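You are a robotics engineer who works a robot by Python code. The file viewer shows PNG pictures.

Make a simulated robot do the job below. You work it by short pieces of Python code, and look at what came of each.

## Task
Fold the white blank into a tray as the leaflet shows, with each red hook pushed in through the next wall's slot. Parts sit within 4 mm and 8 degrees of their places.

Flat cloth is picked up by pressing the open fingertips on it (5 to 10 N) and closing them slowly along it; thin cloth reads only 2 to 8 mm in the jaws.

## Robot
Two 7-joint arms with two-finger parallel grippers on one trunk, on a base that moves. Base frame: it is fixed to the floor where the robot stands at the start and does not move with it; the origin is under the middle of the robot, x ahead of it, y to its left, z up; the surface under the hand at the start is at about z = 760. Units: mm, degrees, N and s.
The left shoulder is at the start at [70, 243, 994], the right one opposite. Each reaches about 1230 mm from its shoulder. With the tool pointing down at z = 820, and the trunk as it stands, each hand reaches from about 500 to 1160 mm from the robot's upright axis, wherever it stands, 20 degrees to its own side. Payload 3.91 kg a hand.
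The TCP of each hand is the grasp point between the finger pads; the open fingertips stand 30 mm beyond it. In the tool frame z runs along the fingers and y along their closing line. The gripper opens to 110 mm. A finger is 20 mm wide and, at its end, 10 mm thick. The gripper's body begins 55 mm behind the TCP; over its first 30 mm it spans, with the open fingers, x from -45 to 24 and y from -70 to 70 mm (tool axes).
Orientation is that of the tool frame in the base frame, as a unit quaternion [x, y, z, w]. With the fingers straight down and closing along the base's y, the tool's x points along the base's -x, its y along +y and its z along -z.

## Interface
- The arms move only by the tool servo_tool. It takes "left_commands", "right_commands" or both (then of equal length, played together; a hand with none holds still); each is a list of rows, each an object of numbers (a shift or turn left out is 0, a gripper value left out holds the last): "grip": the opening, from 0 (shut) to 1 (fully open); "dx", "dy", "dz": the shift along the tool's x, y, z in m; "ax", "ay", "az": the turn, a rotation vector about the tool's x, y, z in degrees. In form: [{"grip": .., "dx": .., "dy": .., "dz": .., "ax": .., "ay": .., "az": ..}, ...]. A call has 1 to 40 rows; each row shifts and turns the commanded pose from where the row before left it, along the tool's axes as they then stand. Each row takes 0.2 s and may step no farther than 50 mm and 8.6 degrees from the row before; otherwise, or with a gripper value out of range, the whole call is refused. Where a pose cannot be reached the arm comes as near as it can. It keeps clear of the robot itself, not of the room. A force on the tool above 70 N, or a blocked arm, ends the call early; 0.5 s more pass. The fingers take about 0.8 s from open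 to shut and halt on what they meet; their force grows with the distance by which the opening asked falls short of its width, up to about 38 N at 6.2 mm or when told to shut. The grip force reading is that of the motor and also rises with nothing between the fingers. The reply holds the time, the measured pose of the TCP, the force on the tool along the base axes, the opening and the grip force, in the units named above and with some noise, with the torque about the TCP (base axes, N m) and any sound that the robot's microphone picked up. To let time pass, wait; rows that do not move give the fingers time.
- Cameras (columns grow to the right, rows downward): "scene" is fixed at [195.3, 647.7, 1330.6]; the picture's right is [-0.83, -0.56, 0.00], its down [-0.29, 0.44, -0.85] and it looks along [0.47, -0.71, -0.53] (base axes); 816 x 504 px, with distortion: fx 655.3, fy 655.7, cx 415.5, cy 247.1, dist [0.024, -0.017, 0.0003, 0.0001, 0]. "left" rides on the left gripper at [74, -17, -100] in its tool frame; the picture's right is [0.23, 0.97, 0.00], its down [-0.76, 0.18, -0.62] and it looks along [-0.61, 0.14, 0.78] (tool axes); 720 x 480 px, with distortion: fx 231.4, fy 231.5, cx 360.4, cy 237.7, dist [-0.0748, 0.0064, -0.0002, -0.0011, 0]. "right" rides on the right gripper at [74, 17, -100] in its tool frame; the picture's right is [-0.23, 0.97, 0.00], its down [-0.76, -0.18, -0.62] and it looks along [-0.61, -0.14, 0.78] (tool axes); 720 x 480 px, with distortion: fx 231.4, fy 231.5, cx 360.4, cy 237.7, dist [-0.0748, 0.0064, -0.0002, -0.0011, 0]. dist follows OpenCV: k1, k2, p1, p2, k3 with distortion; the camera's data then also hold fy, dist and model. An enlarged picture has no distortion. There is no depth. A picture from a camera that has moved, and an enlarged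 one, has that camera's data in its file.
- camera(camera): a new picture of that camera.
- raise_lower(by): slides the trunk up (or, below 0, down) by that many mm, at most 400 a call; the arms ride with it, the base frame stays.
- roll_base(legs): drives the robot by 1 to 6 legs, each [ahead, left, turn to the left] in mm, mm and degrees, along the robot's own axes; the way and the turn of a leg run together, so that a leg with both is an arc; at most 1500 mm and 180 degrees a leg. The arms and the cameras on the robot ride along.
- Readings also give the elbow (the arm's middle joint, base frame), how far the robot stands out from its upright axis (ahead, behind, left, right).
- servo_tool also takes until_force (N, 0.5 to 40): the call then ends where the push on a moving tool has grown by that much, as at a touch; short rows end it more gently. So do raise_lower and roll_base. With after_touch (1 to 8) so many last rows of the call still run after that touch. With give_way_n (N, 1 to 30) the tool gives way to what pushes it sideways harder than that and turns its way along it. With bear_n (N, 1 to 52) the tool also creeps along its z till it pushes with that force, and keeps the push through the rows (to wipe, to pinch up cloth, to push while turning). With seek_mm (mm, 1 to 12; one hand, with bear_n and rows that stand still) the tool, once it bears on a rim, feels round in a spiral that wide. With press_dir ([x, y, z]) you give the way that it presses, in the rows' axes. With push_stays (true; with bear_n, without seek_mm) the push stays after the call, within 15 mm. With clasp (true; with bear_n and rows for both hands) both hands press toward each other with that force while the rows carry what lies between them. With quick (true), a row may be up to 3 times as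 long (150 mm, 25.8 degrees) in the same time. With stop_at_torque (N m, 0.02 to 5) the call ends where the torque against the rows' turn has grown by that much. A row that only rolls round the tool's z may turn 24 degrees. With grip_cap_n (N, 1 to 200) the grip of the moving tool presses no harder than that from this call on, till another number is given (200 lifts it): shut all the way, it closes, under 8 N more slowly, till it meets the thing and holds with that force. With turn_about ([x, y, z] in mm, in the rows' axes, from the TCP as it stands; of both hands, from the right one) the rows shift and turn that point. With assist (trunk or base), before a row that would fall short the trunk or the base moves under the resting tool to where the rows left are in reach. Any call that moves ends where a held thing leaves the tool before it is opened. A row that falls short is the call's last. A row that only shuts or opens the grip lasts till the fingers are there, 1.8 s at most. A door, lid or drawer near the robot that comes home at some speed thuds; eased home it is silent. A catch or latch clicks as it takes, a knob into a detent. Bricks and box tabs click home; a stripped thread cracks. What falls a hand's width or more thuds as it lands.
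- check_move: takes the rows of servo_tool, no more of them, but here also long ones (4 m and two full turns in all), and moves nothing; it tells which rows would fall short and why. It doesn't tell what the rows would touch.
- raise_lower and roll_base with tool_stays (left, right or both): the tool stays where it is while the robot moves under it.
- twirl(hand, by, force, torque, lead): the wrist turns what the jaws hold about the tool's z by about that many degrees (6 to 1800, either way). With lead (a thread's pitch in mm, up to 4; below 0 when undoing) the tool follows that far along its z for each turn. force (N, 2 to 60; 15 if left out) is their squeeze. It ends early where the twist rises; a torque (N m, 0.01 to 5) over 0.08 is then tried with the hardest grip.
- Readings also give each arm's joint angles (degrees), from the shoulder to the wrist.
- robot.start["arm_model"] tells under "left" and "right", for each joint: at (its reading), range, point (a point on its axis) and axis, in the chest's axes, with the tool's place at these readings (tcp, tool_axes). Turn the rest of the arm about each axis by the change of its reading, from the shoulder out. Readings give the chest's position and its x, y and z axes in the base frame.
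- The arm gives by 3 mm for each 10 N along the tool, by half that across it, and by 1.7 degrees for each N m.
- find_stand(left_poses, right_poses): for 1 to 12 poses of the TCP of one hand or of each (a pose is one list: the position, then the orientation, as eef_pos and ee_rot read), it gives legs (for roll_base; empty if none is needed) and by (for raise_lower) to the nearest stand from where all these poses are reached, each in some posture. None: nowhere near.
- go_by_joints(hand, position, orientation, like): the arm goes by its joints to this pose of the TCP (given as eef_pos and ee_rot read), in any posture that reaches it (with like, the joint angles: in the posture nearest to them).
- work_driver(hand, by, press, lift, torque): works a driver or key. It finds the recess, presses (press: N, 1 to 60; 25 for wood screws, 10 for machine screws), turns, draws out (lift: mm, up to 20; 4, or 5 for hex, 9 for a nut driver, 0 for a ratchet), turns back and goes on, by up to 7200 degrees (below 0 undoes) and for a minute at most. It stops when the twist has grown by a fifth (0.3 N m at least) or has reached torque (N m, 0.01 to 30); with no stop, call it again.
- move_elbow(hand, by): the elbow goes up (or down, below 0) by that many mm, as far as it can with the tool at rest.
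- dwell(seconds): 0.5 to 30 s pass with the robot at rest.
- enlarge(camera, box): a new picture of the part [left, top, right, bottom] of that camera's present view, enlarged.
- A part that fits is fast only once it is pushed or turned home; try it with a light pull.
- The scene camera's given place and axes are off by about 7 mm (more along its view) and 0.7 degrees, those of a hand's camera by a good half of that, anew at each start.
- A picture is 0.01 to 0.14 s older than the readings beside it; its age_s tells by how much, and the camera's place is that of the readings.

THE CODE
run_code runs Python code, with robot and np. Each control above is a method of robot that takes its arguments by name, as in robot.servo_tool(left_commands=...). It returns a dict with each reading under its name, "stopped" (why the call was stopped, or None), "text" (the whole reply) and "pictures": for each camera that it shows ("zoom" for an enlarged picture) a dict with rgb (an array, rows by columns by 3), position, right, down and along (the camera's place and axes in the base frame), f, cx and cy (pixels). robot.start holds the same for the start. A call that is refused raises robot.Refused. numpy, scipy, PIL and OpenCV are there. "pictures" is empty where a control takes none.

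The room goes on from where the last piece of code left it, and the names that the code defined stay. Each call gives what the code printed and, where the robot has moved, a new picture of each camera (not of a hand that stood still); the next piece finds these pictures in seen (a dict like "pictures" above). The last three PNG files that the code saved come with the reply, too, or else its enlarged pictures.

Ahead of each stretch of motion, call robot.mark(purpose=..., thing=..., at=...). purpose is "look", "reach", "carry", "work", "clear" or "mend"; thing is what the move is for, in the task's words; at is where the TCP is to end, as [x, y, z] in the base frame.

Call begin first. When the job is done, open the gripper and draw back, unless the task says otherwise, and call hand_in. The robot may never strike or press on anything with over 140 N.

Request:
begin()

```text
The code runs in /workdir/runs/start0.
t: 0.0
left_eef_pos: [761.2, 289.7, 1031.3]
left_ee_rot: [0.0, 1.0, 0.0, -0.001]
left_wrist_force: [0.2, 0.7, 0.4]
left_moment: [0.02, -0.02, -0.01]
left_opening: 110.2
left_gripper_force: 0.0
left_joint angles: [90.1, 48.6, -63.9, 100.7, 94.8, -115.3, 53.1]
left_elbow: [453.1, 625.9, 1009.8]
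right_eef_pos: [706.3, -262.2, 1052.6]
right_ee_rot: [0.0, 1.0, -0.001, -0.001]
right_wrist_force: [0.3, 0.4, 0.8]
right_moment: [-0.04, -0.02, 0.01]
right_opening: 109.8
right_gripper_force: 0.1
right_joint angles: [92.9, 49.8, -64.6, 107.7, 100.5, -115.3, 60.6]
right_elbow: [442.7, -633.4, 1028.3]
trunk travel left (down, up): [-439.0, 501.0]
robot x, y, heading: [-0.3, -0.5, 0.1]
stands out: [828.0, 270.0, 723.0, 729.0]
chest position: [8.6, -0.5, 993.6]
chest axes: [[1.0, 0.0, -0.0097], [0.0, 1.0, -0.0001], [0.0097, 0.0001, 1.0]]
at 0 s; pictures: scene, right, left
```

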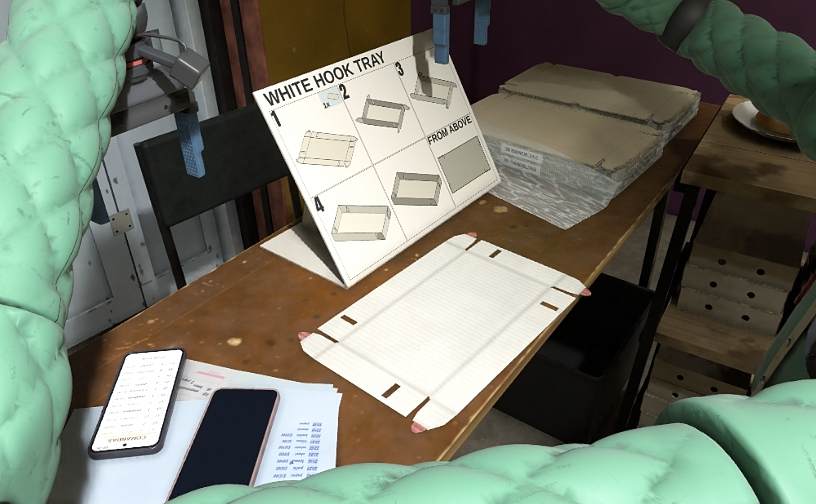

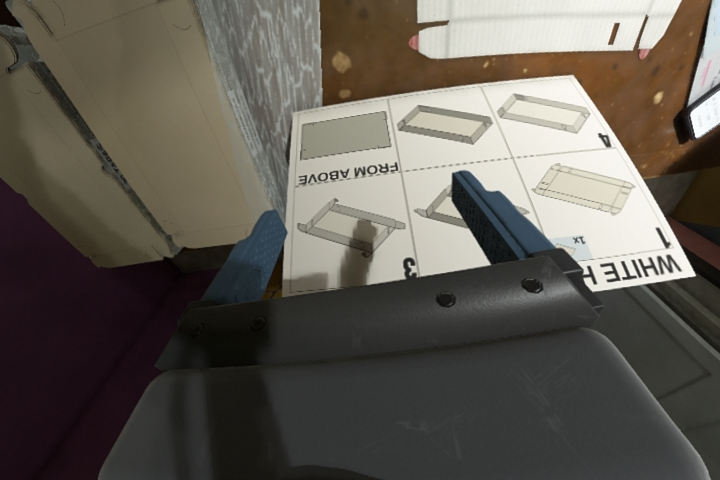

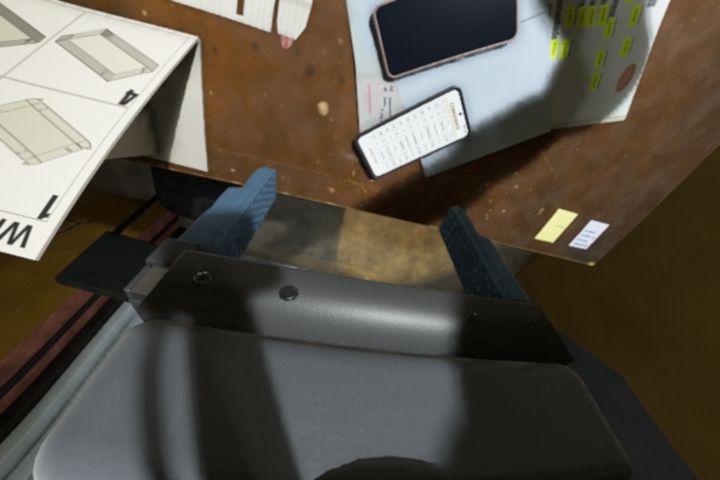

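```python
from PIL import Image
import cv2
def zoom(cam,box,name=None):
    r=robot.enlarge(camera=cam,box=box)
    p=r['pictures']['zoom']
    if name: Image.fromarray(p['rgb']).save(name)
    return p
p=zoom('scene',[250,20,510,290],'a.png');print(p['rgb'].shape,{k:v for k,v in p.items() if k!='rgb'})
p=zoom('scene',[285,220,605,445],'b.png')
p=zoom('right',[280,60,700,300],'c.png')
print(robot.start.keys()); print(robot.start['arm_model'])
```

```text
(504, 816, 3) {'position': array([ 195.3,  647.7, 1330.6]), 'right': array([-0.8309, -0.5564,  0.    ]), 'down': array([-0.2938,  0.4387, -0.8493]), 'along': array([ 0.4725, -0.7056, -0.528 ]), 'f': 1225.8, 'cx': 474.1, 'cy': 423.4, 'age_s': 0.036}
dict_keys(['stopped', 'text', 't', 'left_eef_pos', 'left_ee_rot', 'left_wrist_force', 'left_moment', 'left_opening', 'left_gripper_force', 'left_joint angles', 'left_elbow', 'right_eef_pos', 'right_ee_rot', 'right_wrist_force', 'right_moment', 'right_opening', 'right_gripper_force', 'right_joint angles', 'right_elbow', 'trunk travel left (down, up)', 'robot x, y, heading', 'stands out', 'chest position', 'chest axes', 'pictures', 'arm_model'])
{'left': {'at': [90.08, 48.63, -63.94, 100.71, 94.8, -115.35, 53.1], 'range': [[-66.0, 170.0], [-23.0, 147.0], [-147.0, 147.0], [2.0, 144.0], [-164.0, 164.0], [-115.0, 115.0], [-172.0, 172.0]], 'point': [[60.3, 155.8, 1.3], [60.3, 242.4, 1.3], [167.5, 364.2, 2.6], [442.5, 626.3, 22.0], [556.7, 534.1, 95.2], [738.2, 288.7, 243.8], [739.2, 288.7, 188.8]], 'axis': [[0.0, -1.0, -0.0001], [-0.0112, -0.0001, 0.9999], [-0.6608, -0.7505, -0.0074], [0.3397, -0.2903, -0.8946], [-0.5347, 0.7229, -0.4376], [-0.7995, -0.6005, -0.0152], [-0.0185, -0.0006, 0.9998]], 'slides': [False, False, False, False, False, False, False], 'tcp': [741.7, 288.8, 53.8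], 'tool_axes': [[-0.9998, -0.0001, -0.0185], [-0.0001, 1.0, 0.0006], [0.0185, 0.0006, -0.9998]]}, 'right': {'at': [92.88, 49.77, -64.63, 107.69, 100.46, -115.3, 60.62], 'range': [[-66.0, 170.0], [-23.0, 147.0], [-147.0, 147.0], [2.0, 144.0], [-164.0, 164.0], [-115.0, 115.0], [-172.0, 172.0]], 'point': [[60.3, -155.9, 1.3], [60.3, -242.6, 1.3], [164.9, -366.4, 7.6], [433.6, -633.8, 39.6], [533.4, -528.3, 115.8], [681.3, -260.9, 263.5], [682.4, -260.9, 208.5]], 'axis': [[0.0, -1.0, -0.0001], [0.0599, 0.0001, -0.9982], [0.6447, -0.7635, 0.0387], [-0.3807, -0.2768, 0.8823], [0.4357, 0.7879, 0.4352], [0.8712, -0.4907, 0.0162], [0.0184, -0.0004, -0.9998]], 'slides': [False, False, False, False, False, False, False], 'tcp': [684.8, -261.0, 73.6], 'tool_axes': [[-0.9998, 0.0002, -0.0184], [0.0002, 1.0, -0.0004], [0.0184, -0.0004, -0.9998]]}}
at 0 s; pictures: a.png, b.png, c.png
```

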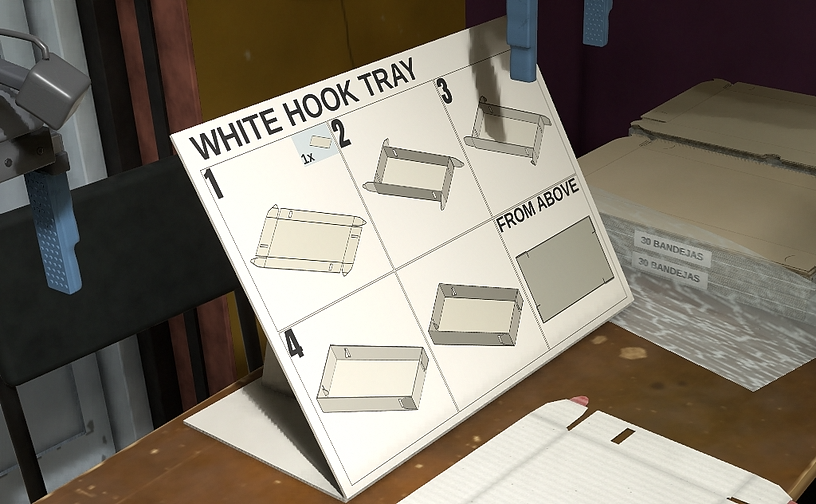

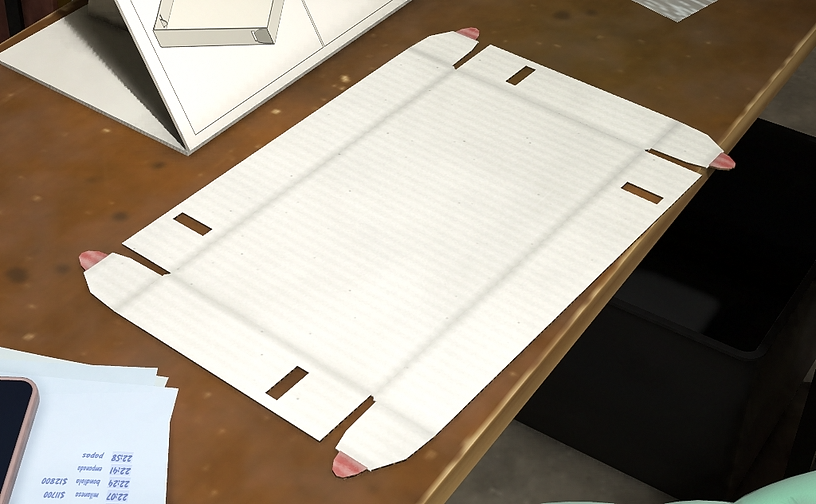

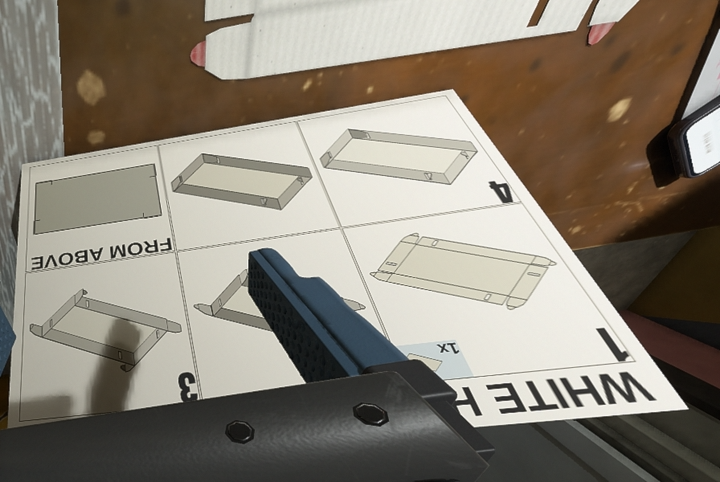

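```python
ims=[]
for box in ([285,120,375,180],[345,85,425,138],[400,65,470,115],[322,195,402,248],[380,163,452,213],[428,135,504,198]):
    p=zoom('scene',box); ims.append(cv2.resize(p['rgb'],(816,504)))
Image.fromarray(np.vstack([np.hstack(ims[0:2]),np.hstack(ims[2:4]),np.hstack(ims[4:6])])).save('a.png')
ims=[]
for box in ([520,150,645,225],[290,185,415,265],[490,80,600,145],[390,90,500,155],[295,100,400,170],[405,180,500,245]):
    p=zoom('right',box); ims.append(cv2.resize(p['rgb'][::-1,::-1],(720,480)))
Image.fromarray(np.vstack([np.hstack(ims[0:2]),np.hstack(ims[2:4]),np.hstack(ims[4:6])])).save('b.png')
```

```text
at 0 s; pictures: a.png, b.png
```

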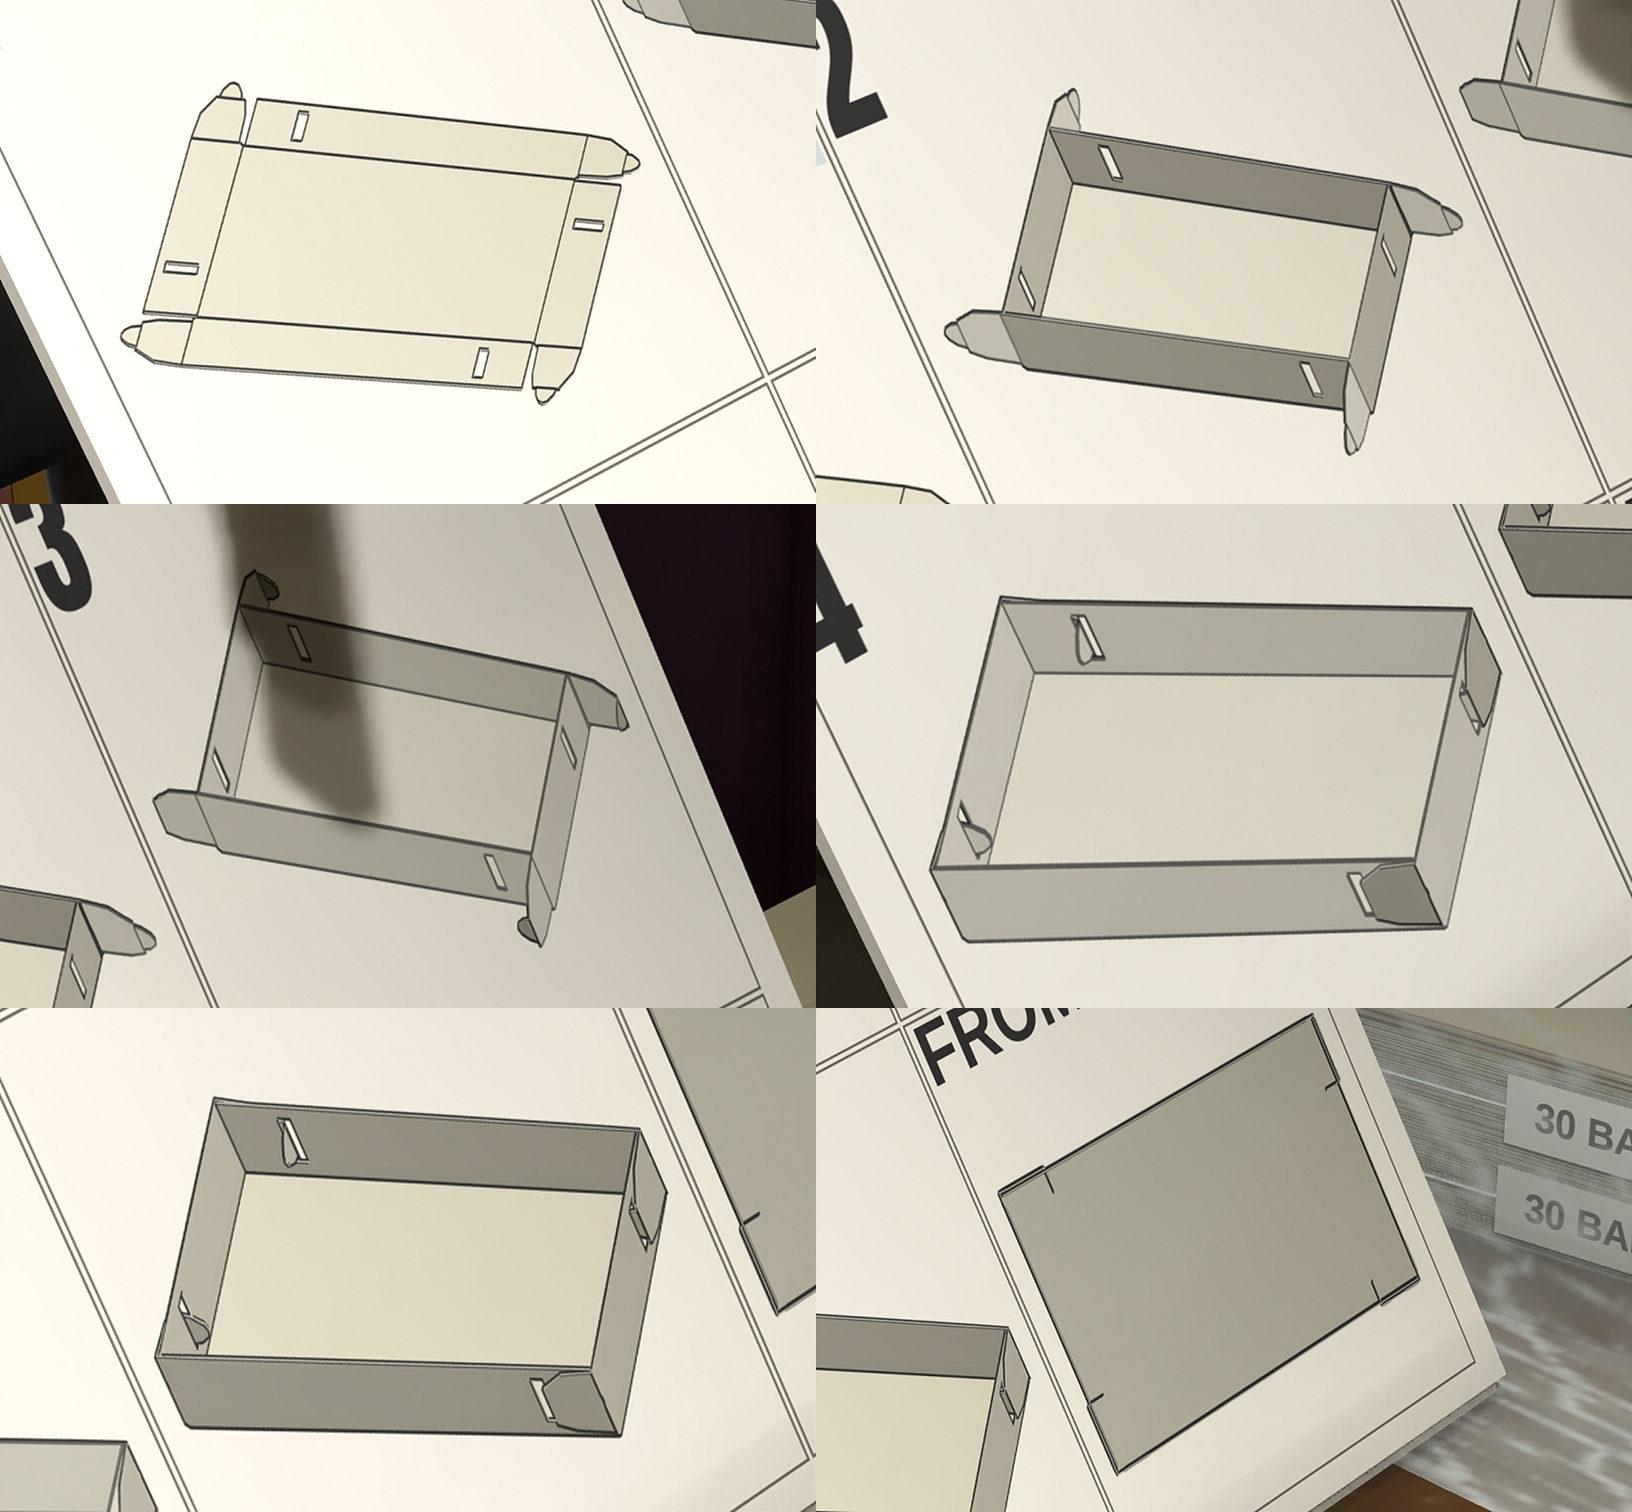

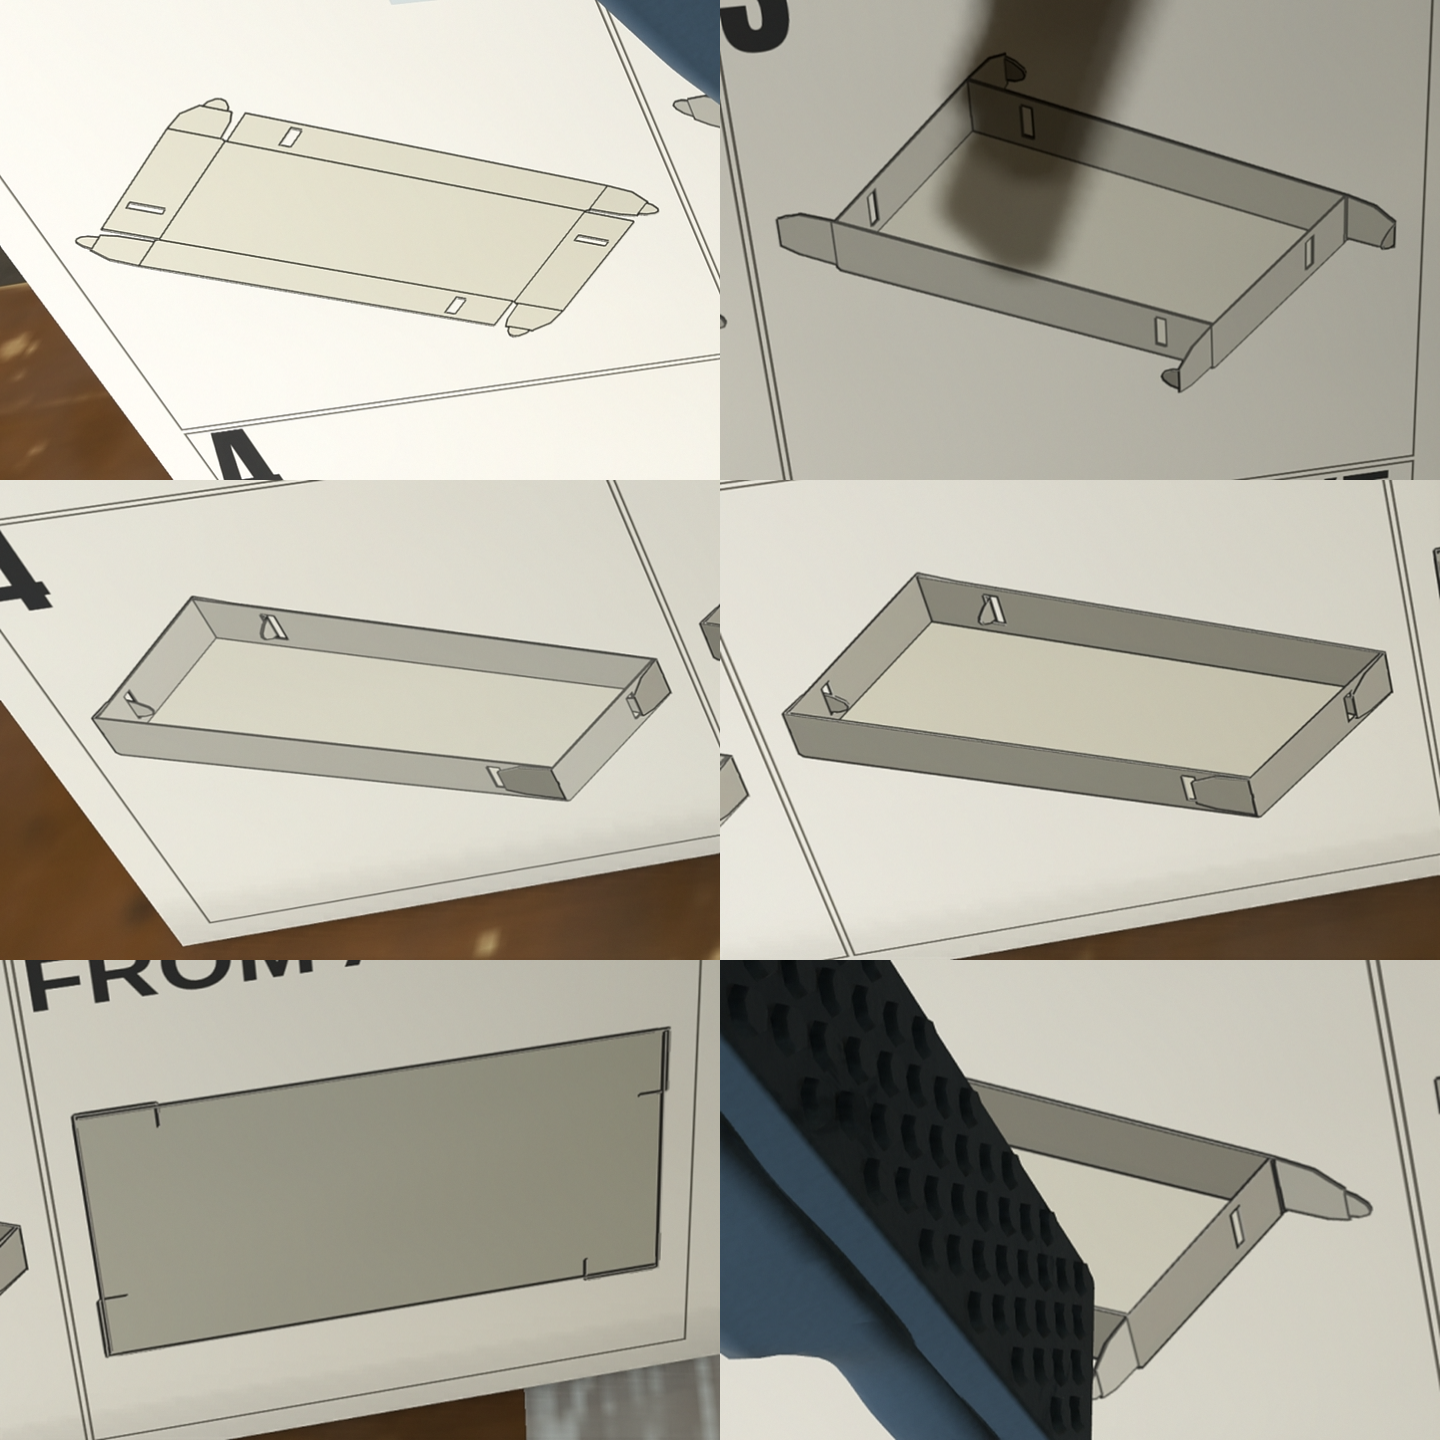

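```python
from scipy.spatial.transform import Rotation as Rot
def proj(p,X):
    X=np.asarray(X,float); d=X-p['position']
    z=d@p['along']; x=d@p['right']/z; y=d@p['down']/z
    if 'dist' in p:
        k1,k2,p1,p2,k3=p['dist']; r2=x*x+y*y; rad=1+k1*r2+k2*r2*r2+k3*r2**3
        x,y=x*rad+2*p1*x*y+p2*(r2+2*x*x), y*rad+p1*(r2+2*y*y)+2*p2*x*y
    return np.stack([p['f']*x+p['cx'],p.get('fy',p['f'])*y+p['cy']],-1)
def ray(p,uv):
    if 'dist' in p:
        K=np.array([[p['f'],0,p['cx']],[0,p.get('fy',p['f']),p['cy']],[0,0,1]])
        x,y=cv2.undistortPoints(np.array([[uv]],float),K,np.array(p['dist']))[0,0]
    else: x=(uv[0]-p['cx'])/p['f']; y=(uv[1]-p['cy'])/p['f']
    d=p['along']+x*p['right']+y*p['down']; return d/np.linalg.norm(d)
def onz(p,uv,z):
    d=ray(p,uv); return p['position']+d*(z-p['position'][2])/d[2]
def tri(obs):
    A=np.zeros((3,3));b=np.zeros(3)
    for p,uv in obs:
        d=ray(p,uv);M=np.eye(3)-np.outer(d,d);A+=M;b+=M@p['position']
    X=np.linalg.solve(A,b)
    return X,[np.linalg.norm(np.cross(X-p['position'],ray(p,uv))) for p,uv in obs]
def top(p,x0,x1,y0,y1,z,s=3,grid=20):
    xs=np.arange(x1,x0,-1/s); ys=np.arange(y1,y0,-1/s)
    X,Y=np.meshgrid(xs,ys,indexing='ij')
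    uv=proj(p,np.stack([X,Y,np.full_like(X,z)],-1)).astype(np.float32)
    im=cv2.remap(p['rgb'],uv[...,0],uv[...,1],cv2.INTER_CUBIC)
    if grid:
        o=im.copy()
        for x in range(int(np.ceil(x0/grid))*grid,int(x1),grid):
            r=int(round((x1-x)*s)); cv2.line(o,(0,r),(im.shape[1],r),(0,160,255),1); cv2.putText(im,str(x),(2,r-2),0,0.4,(0,255,0),1);cv2.putText(o,str(x),(2,r-2),0,0.4,(0,255,0),1)
        for y in range(int(np.ceil(y0/grid))*grid,int(y1),grid):
            c=int(round((y1-y)*s)); cv2.line(o,(c,0),(c,im.shape[0]),(0,160,255),1); cv2.putText(im,str(y),(c+2,12),0,0.4,(0,255,0),1);cv2.putText(o,str(y),(c+2,12),0,0.4,(0,255,0),1)
        im=cv2.addWeighted(im,0.7,o,0.3,0)
    return im
ps=zoom('scene',[285,220,605,445])
S0=robot.start['pictures']
print({k:v for k,v in S0['scene'].items() if k!='rgb'})
Image.fromarray(top(ps,360,720,-260,240,760,3)).save('a.png')
Image.fromarray(top(S0['scene'],300,1000,-700,600,760,1.2,50)).save('b.png')
```

```text
{'position': array([ 195.3,  647.7, 1330.6]), 'right': array([-0.8309, -0.5564,  0.    ]), 'down': array([-0.2938,  0.4387, -0.8493]), 'along': array([ 0.4725, -0.7056, -0.528 ]), 'f': 655.3, 'cx': 415.5, 'cy': 247.1, 'fy': 655.7, 'dist': array([ 0.024 , -0.017 ,  0.0003,  0.0001,  0.    ]), 'model': 'radial', 'age_s': 0.036}
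at 0 s; pictures: a.png, b.png
```

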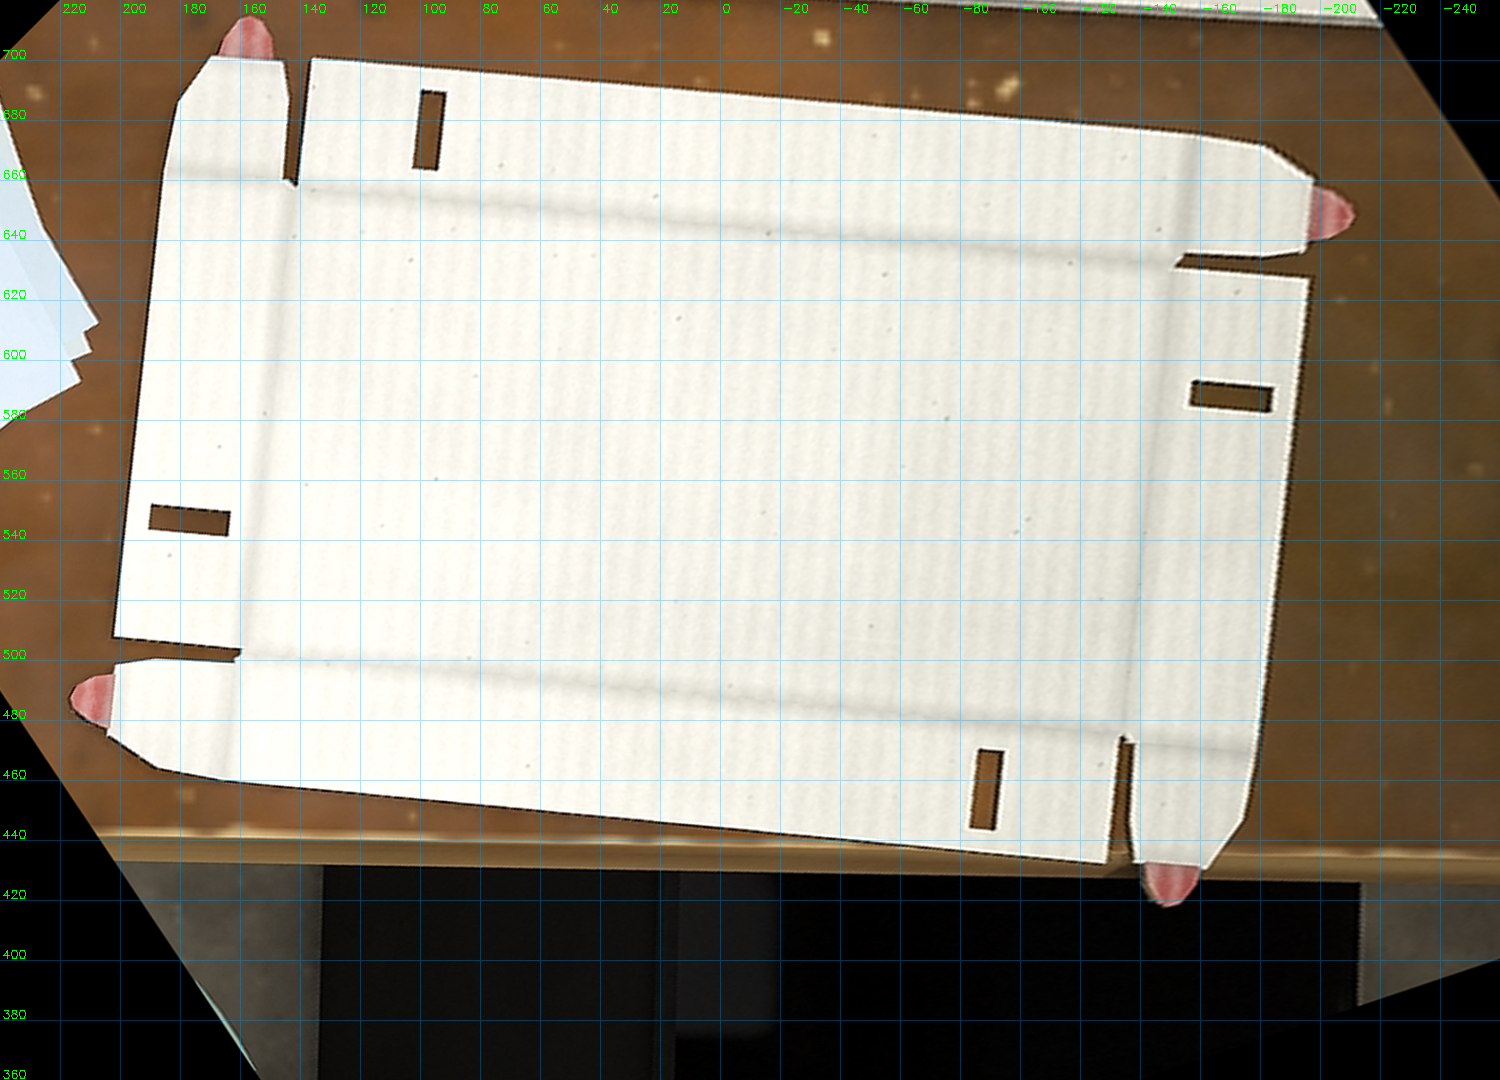

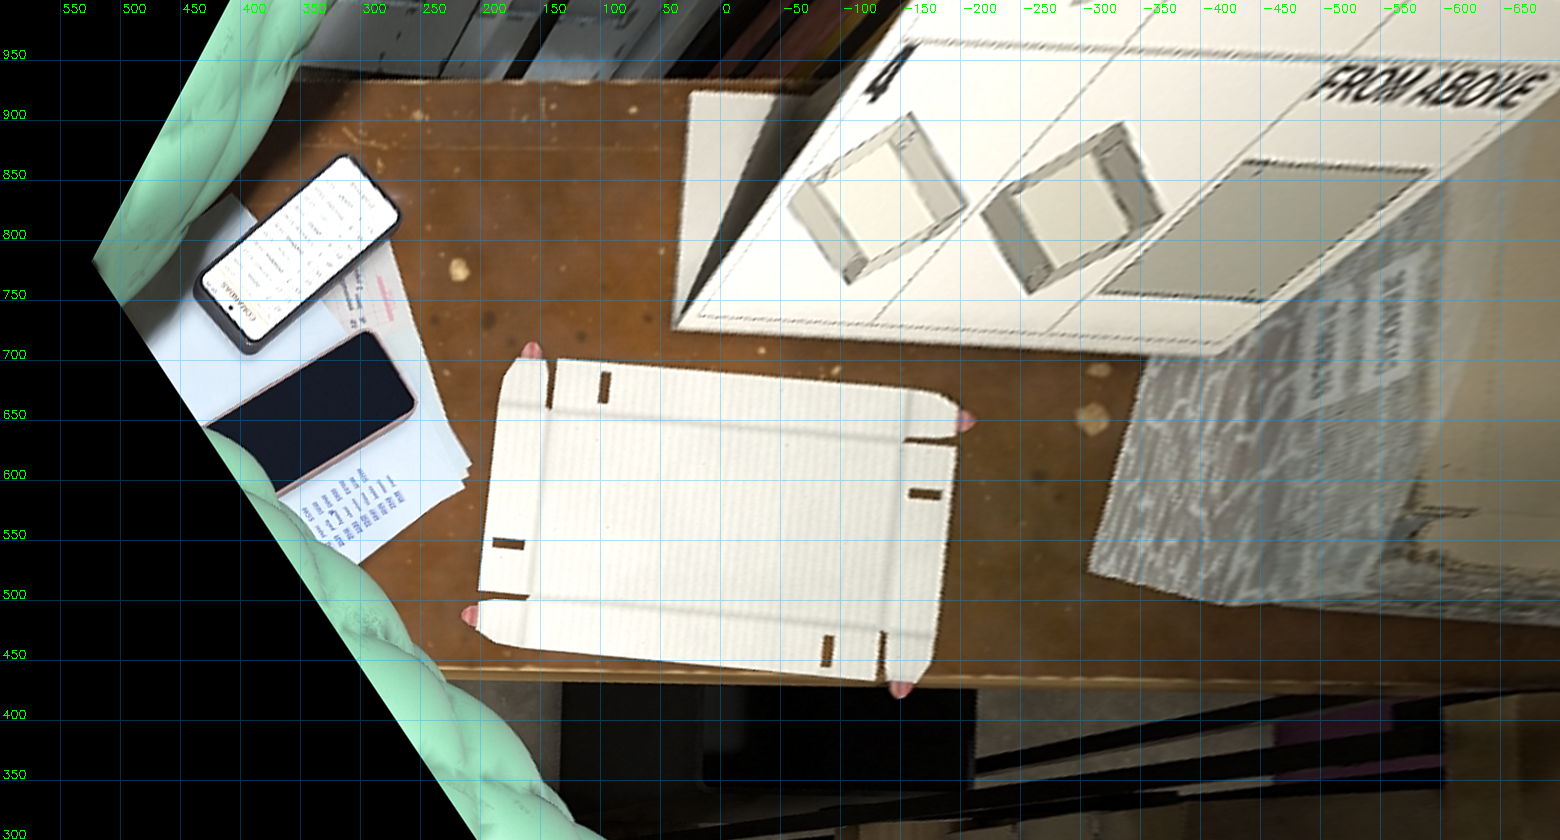

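```python
Z={}
Z['FL']=zoom('scene',[290,300,390,362]);Z['NL']=zoom('scene',[370,378,470,440]);Z['FR']=zoom('scene',[430,222,530,284]);Z['NR']=zoom('scene',[510,262,610,324])
Image.fromarray(np.vstack([np.hstack([Z['FL']['rgb'],Z['FR']['rgb']]),np.hstack([Z['NL']['rgb'],Z['NR']['rgb']])])).save('a.png')
Z['l']=zoom('left',[200,0,330,86]);Z['r1']=zoom('right',[395,0,515,80]);Z['r2']=zoom('right',[580,0,700,80])
Image.fromarray(np.vstack([np.hstack([Z['l']['rgb'],Z['r1']['rgb']]),np.hstack([Z['r2']['rgb'],Z['r2']['rgb']*0])])).save('b.png')
for k in Z: print(k,Z[k]['f'],Z[k]['cx'],Z[k]['cy'],Z[k]['position'],Z[k]['rgb'].shape)
```

```text
FL 5333.6 1021.9 -430.2 [ 195.3  647.7 1330.6] (504, 816, 3)
NL 5347.7 371.0 -1066.5 [ 195.3  647.7 1330.6] (504, 816, 3)
FR 5326.6 -115.9 203.7 [ 195.3  647.7 1330.6] (504, 816, 3)
NR 5326.6 -764.8 -120.5 [ 195.3  647.7 1330.6] (504, 816, 3)
l 984.9 813.8 1149.7 [ 688.1  272.3 1132.2] (482, 720, 3)
r1 1043.0 -120.1 1220.4 [ 633.7 -243.7 1153.6] (482, 720, 3)
r2 879.4 -942.4 1157.0 [ 633.7 -243.7 1153.6] (482, 720, 3)
at 0 s; pictures: a.png, b.png
```

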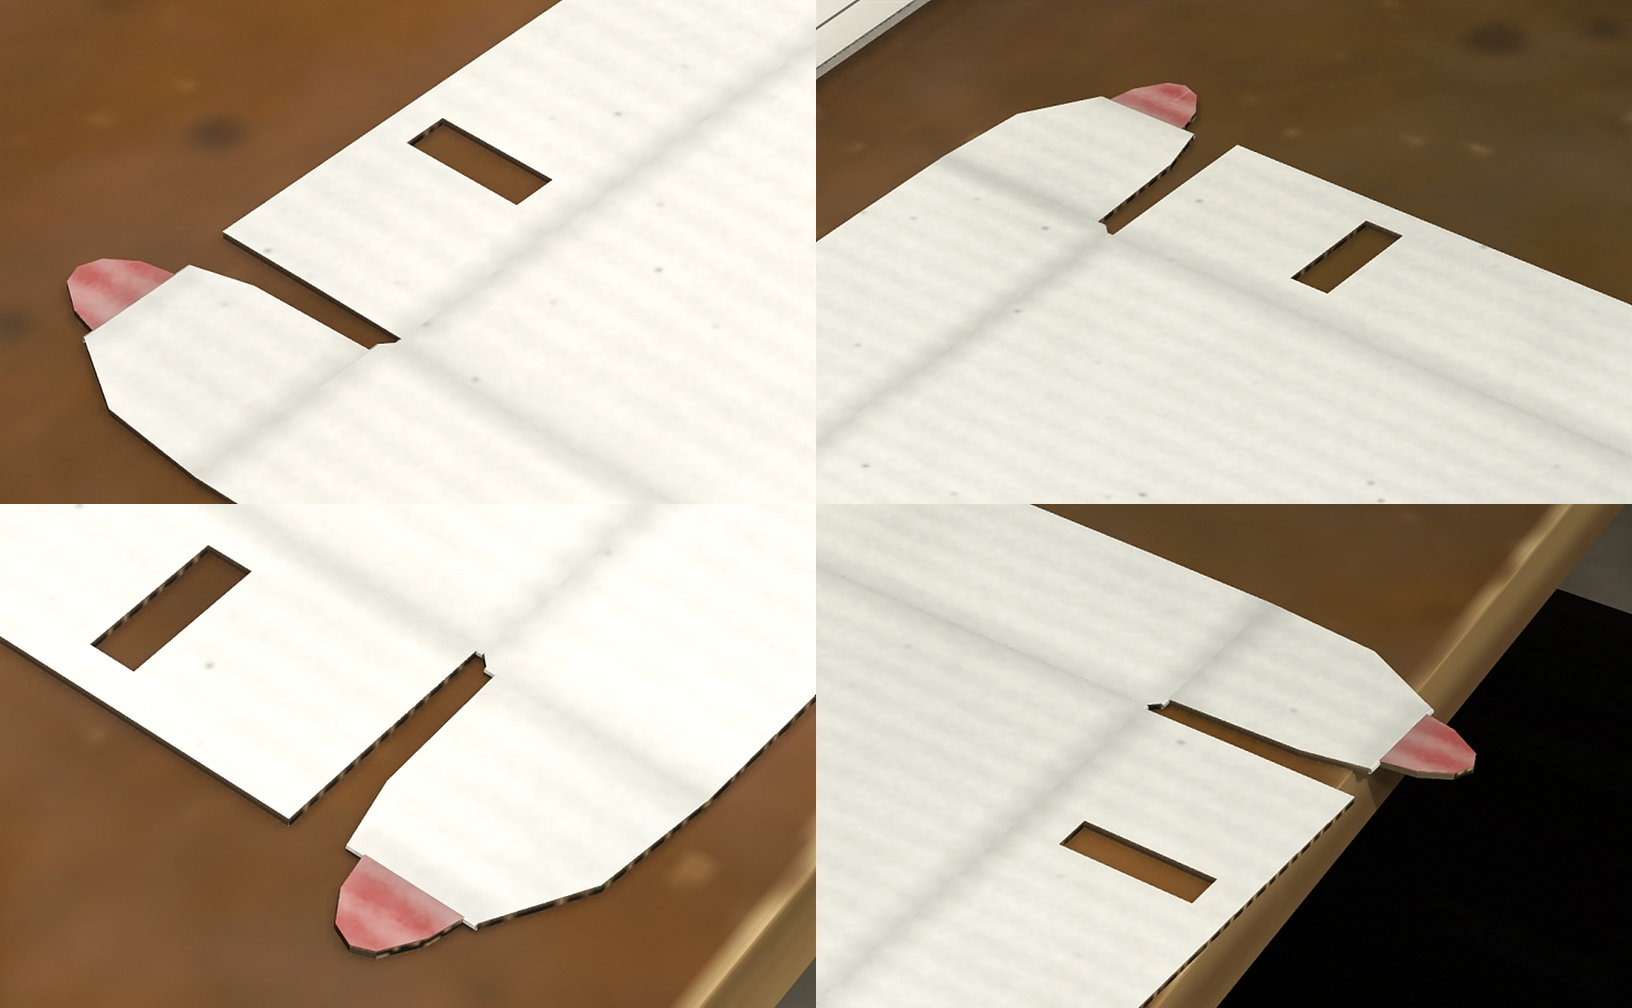

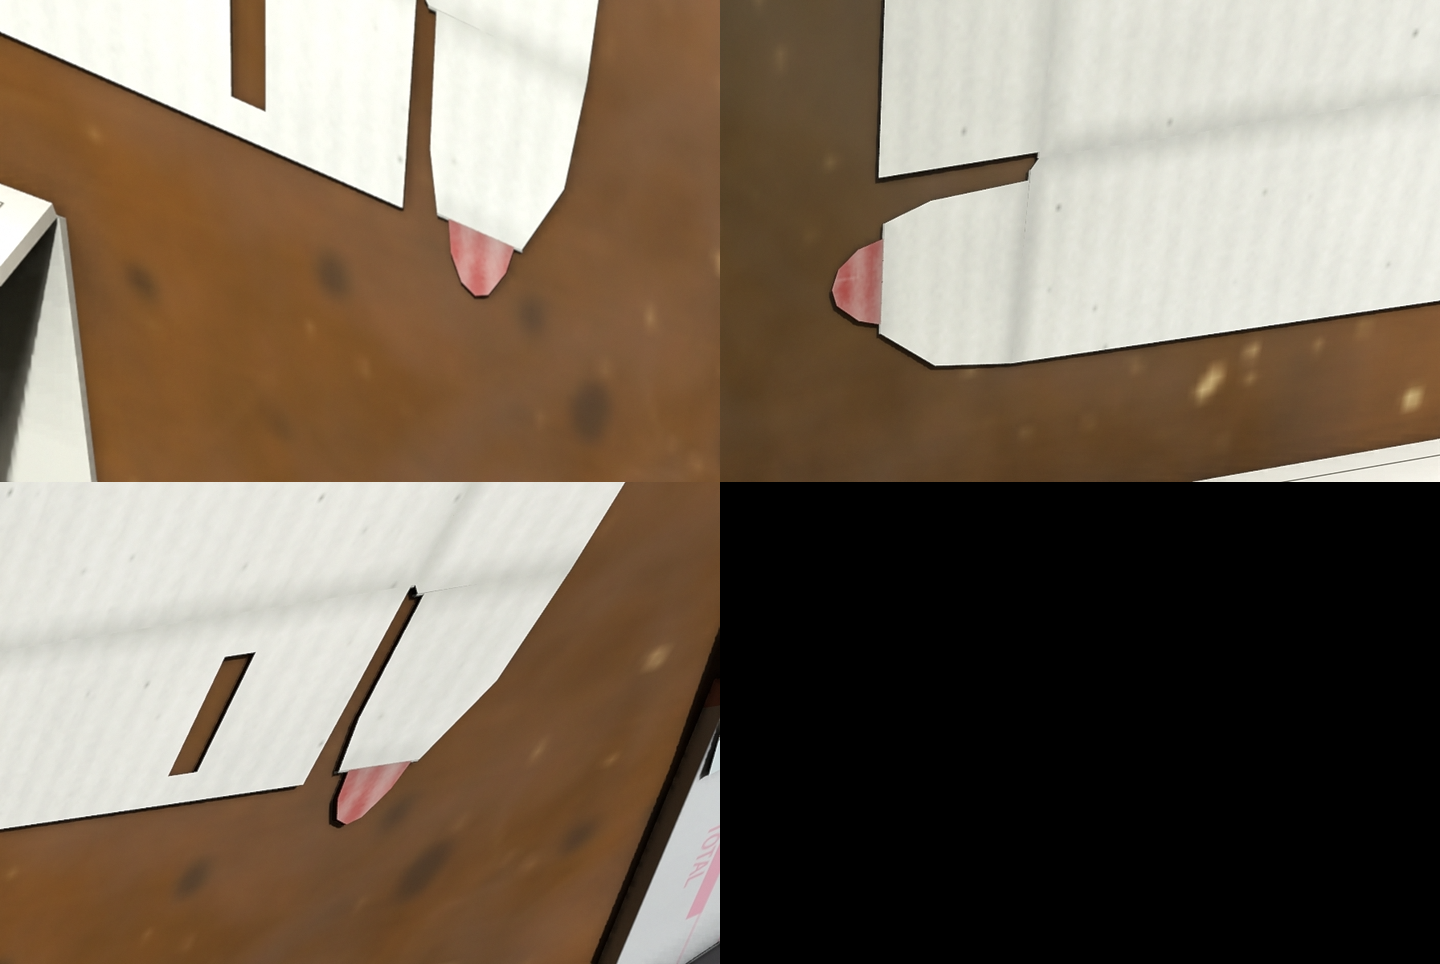

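```python
a=zoom('scene',[130,100,270,186]);b=zoom('scene',[400,0,520,74]);c=zoom('scene',[40,0,340,185]);d=zoom('scene',[440,40,740,225])
Image.fromarray(np.vstack([np.hstack([a['rgb'],b['rgb']]),np.hstack([c['rgb'],d['rgb']])])).save('a.png')
Z['sa']=a;Z['sb']=b
a=zoom('right',[430,160,580,260]);b=zoom('right',[180,200,330,300]);c=zoom('left',[170,160,320,260]);d=zoom('left',[410,200,560,300])
Image.fromarray(np.vstack([np.hstack([a['rgb'],b['rgb']]),np.hstack([c['rgb'],d['rgb']])])).save('b.png')
Z['ra']=a;Z['rb']=b;Z['la']=c;Z['lb']=d
```

```text
at 0 s; pictures: a.png, b.png
```

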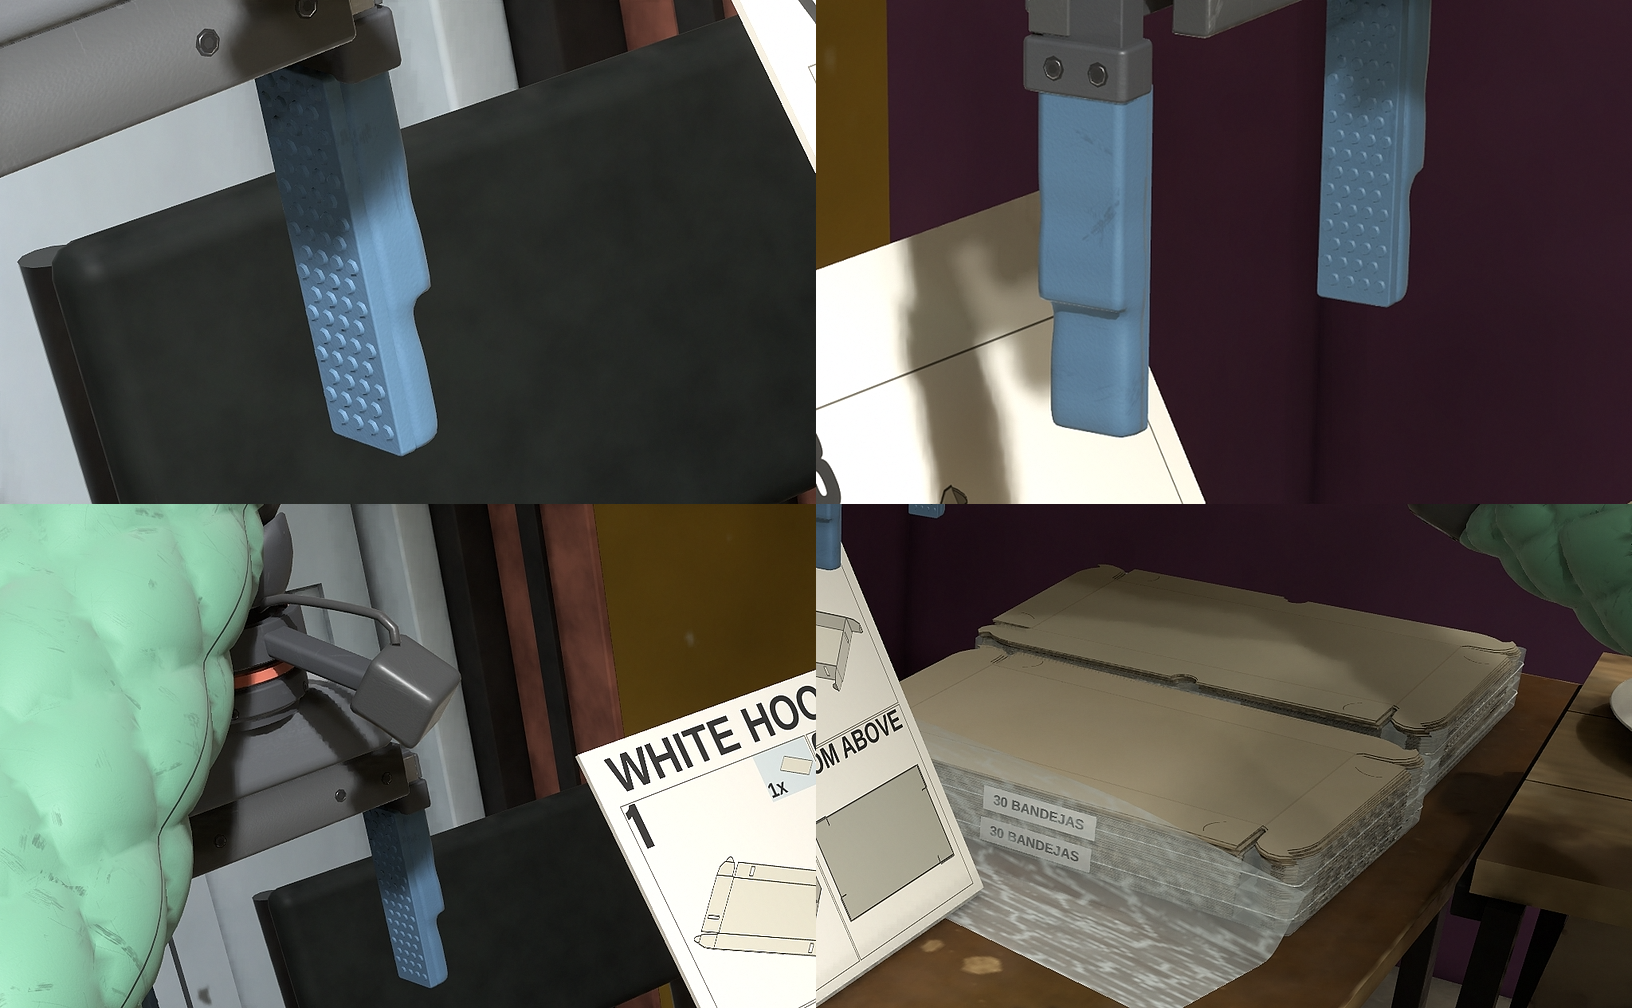

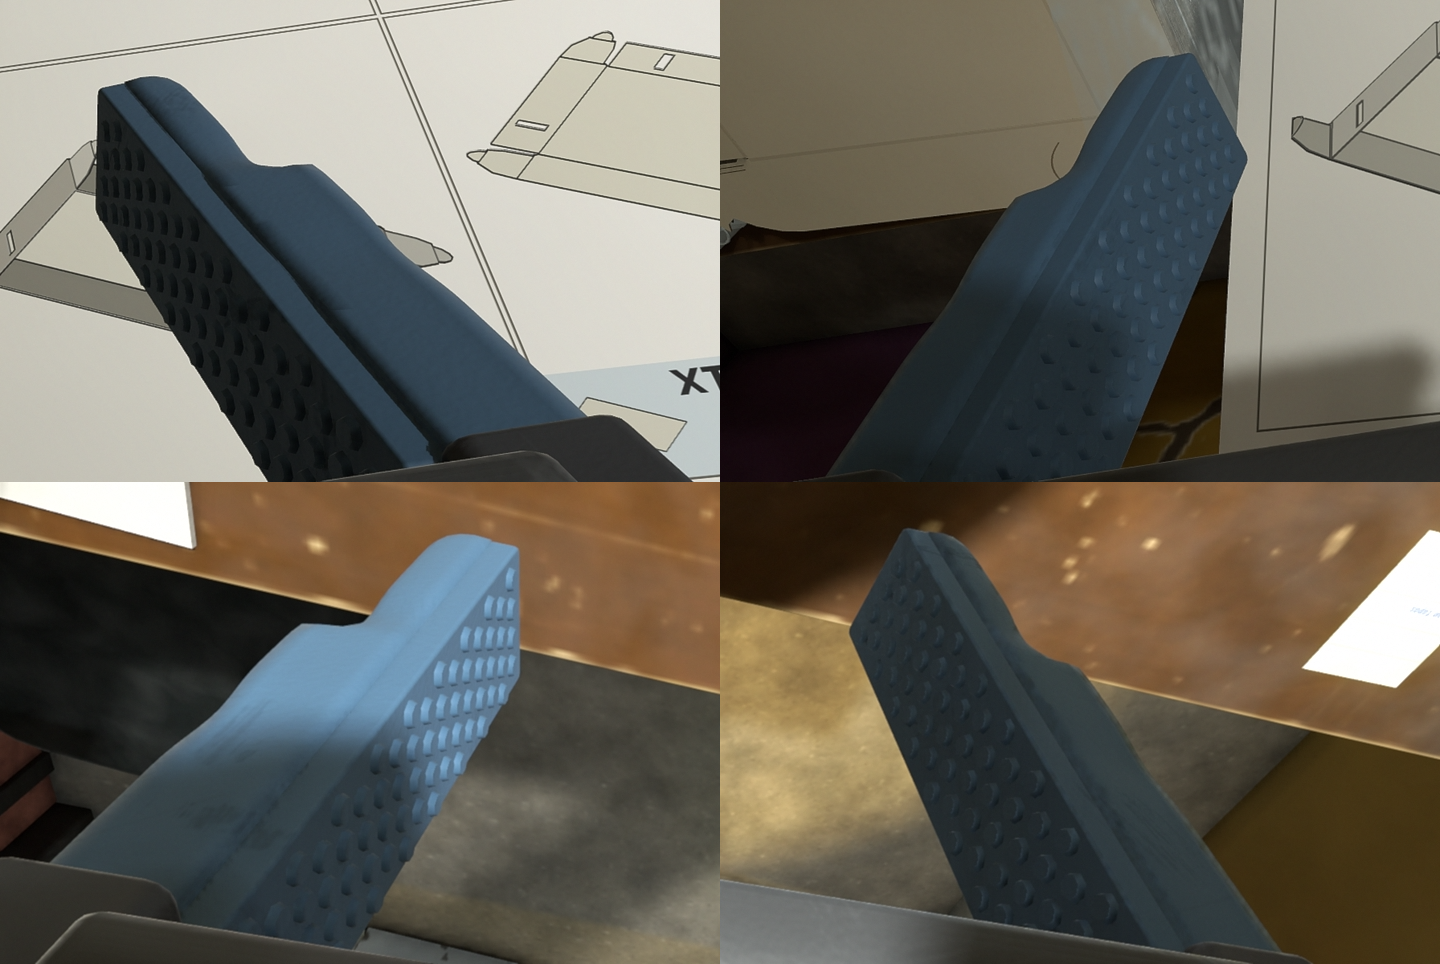

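```python
np.set_printoptions(precision=1,suppress=True,linewidth=160)
st=robot.start
def pose(r,h): return np.array(r[h+'_eef_pos'],float),Rot.from_quat(r[h+'_ee_rot'])
for key,h,y,obs in (('ra','right',55,[(99,90),(97,211)]),('rb','right',-55,[(471,54),(527,158)]),('la','left',-55,[(518,65),(520,193)]),('lb','left',55,[(185,47),(130,150)]),('sa','left',-55,[(401,456),(331,430)]),('sb','right',-55,[(1389-816,306),(1318-816,296)])):
    P,R=pose(st,h)
    print(key,[ (proj(Z[key],P+R.apply([x,y,30])),o) for x,o in zip((10,-10),obs)],Z[key]['f'])
print(tri([(Z['FL'],(223,233)),(Z['l'],(403,207)),(Z['r2'],(303,784-482))]))
print(tri([(Z['l'],(403,207)),(Z['r2'],(303,784-482))]))
print(tri([(Z['FR'],(1237-816,146)),(Z['r1'],(879-720,178))]))
for k,uv in (('FL',(223,233)),('l',(403,207)),('r2',(303,302)),('FR',(421,146)),('r1',(159,178))): print(k,onz(Z[k],uv,762))
# leaflet top left corner, stack corner
print('leaflet TL',tri([(S0['scene'],(253,92)),(S0['right'],(695,276)),(S0['left'],(37,260))]))
print('leaflet BL',tri([(S0['scene'],(347,286)),(S0['right'],(572,75)),(S0['left'],(198,36))]))
print('leaflet BR',tri([(S0['scene'],(500,181)),(S0['right'],(293,112))]))
for h in ('left','right'):
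    P,R=pose(st,h);p=S0[h]
    print(h,R.inv().apply(p['position']-P),[np.round(R.inv().apply(p[k]),4).tolist() for k in ('right','down','along')])
```

```text
ra [(array([62.6, 77. ]), (99, 90)), (array([ 63.1, 202.5]), (97, 211))] 982.3
rb [(array([459.5,  38.6]), (471, 54)), (array([518.2, 146.9]), (527, 158))] 1044.5
la [(array([509.4,  68.1]), (518, 65)), (array([510. , 199.7]), (520, 193))] 1030.3
lb [(array([156.5,  44.1]), (185, 47)), (array([100.5, 149.1]), (130, 150))] 1013.7
sa [(array([442.5, 518.2]), (401, 456)), (array([371.7, 492.2]), (331, 430))] 3843.1
sb [(array([604.1, 401.6]), (573, 306)), (array([531.7, 388.7]), (502, 296))] 4464.9
(array([684.1, 152.6, 769.9]), [np.float64(6.3688915102682415), np.float64(7.565987728148081), np.float64(4.739583228433542)])
(array([683. , 156. , 760.5]), [np.float64(3.1856460744339703), np.float64(3.1856460744341435)])
(array([ 609.4, -164.6,  781.1]), [np.float64(1.1679792582422892), np.float64(1.1679792582424915)])
FL [698.2 138.2 762. ]
l [679.9 156.8 762. ]
r2 [686.  154.1 762. ]
FR [ 624.9 -192.3  762. ]
r1 [ 607. -161.  762.]
leaflet TL (array([ 855.5,   50.7, 1029.7]), [np.float64(10.583484870788684), np.float64(2.288307292065787), np.float64(8.599404740712801)])
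leaflet BL (array([704.7,  61.1, 774.4]), [np.float64(9.341016992259096), np.float64(5.423457217846384), np.float64(9.715742006938928)])
leaflet BR (array([ 671.5, -348.4,  794.9]), [np.float64(2.554028084035063), np.float64(2.5540280840351284)])
left [  73.3  -17.4 -100.8] [[0.2261, 0.9741, -0.0029], [-0.7618, 0.1749, -0.6237], [-0.6071, 0.1434, 0.7816]]
right [  72.8   18.3 -100.9] [[-0.2268, 0.9739, -0.002], [-0.7614, -0.1785, -0.6232], [-0.6073, -0.1397, 0.7821]]
at 0 s; pictures: none, as the robot has not moved
```

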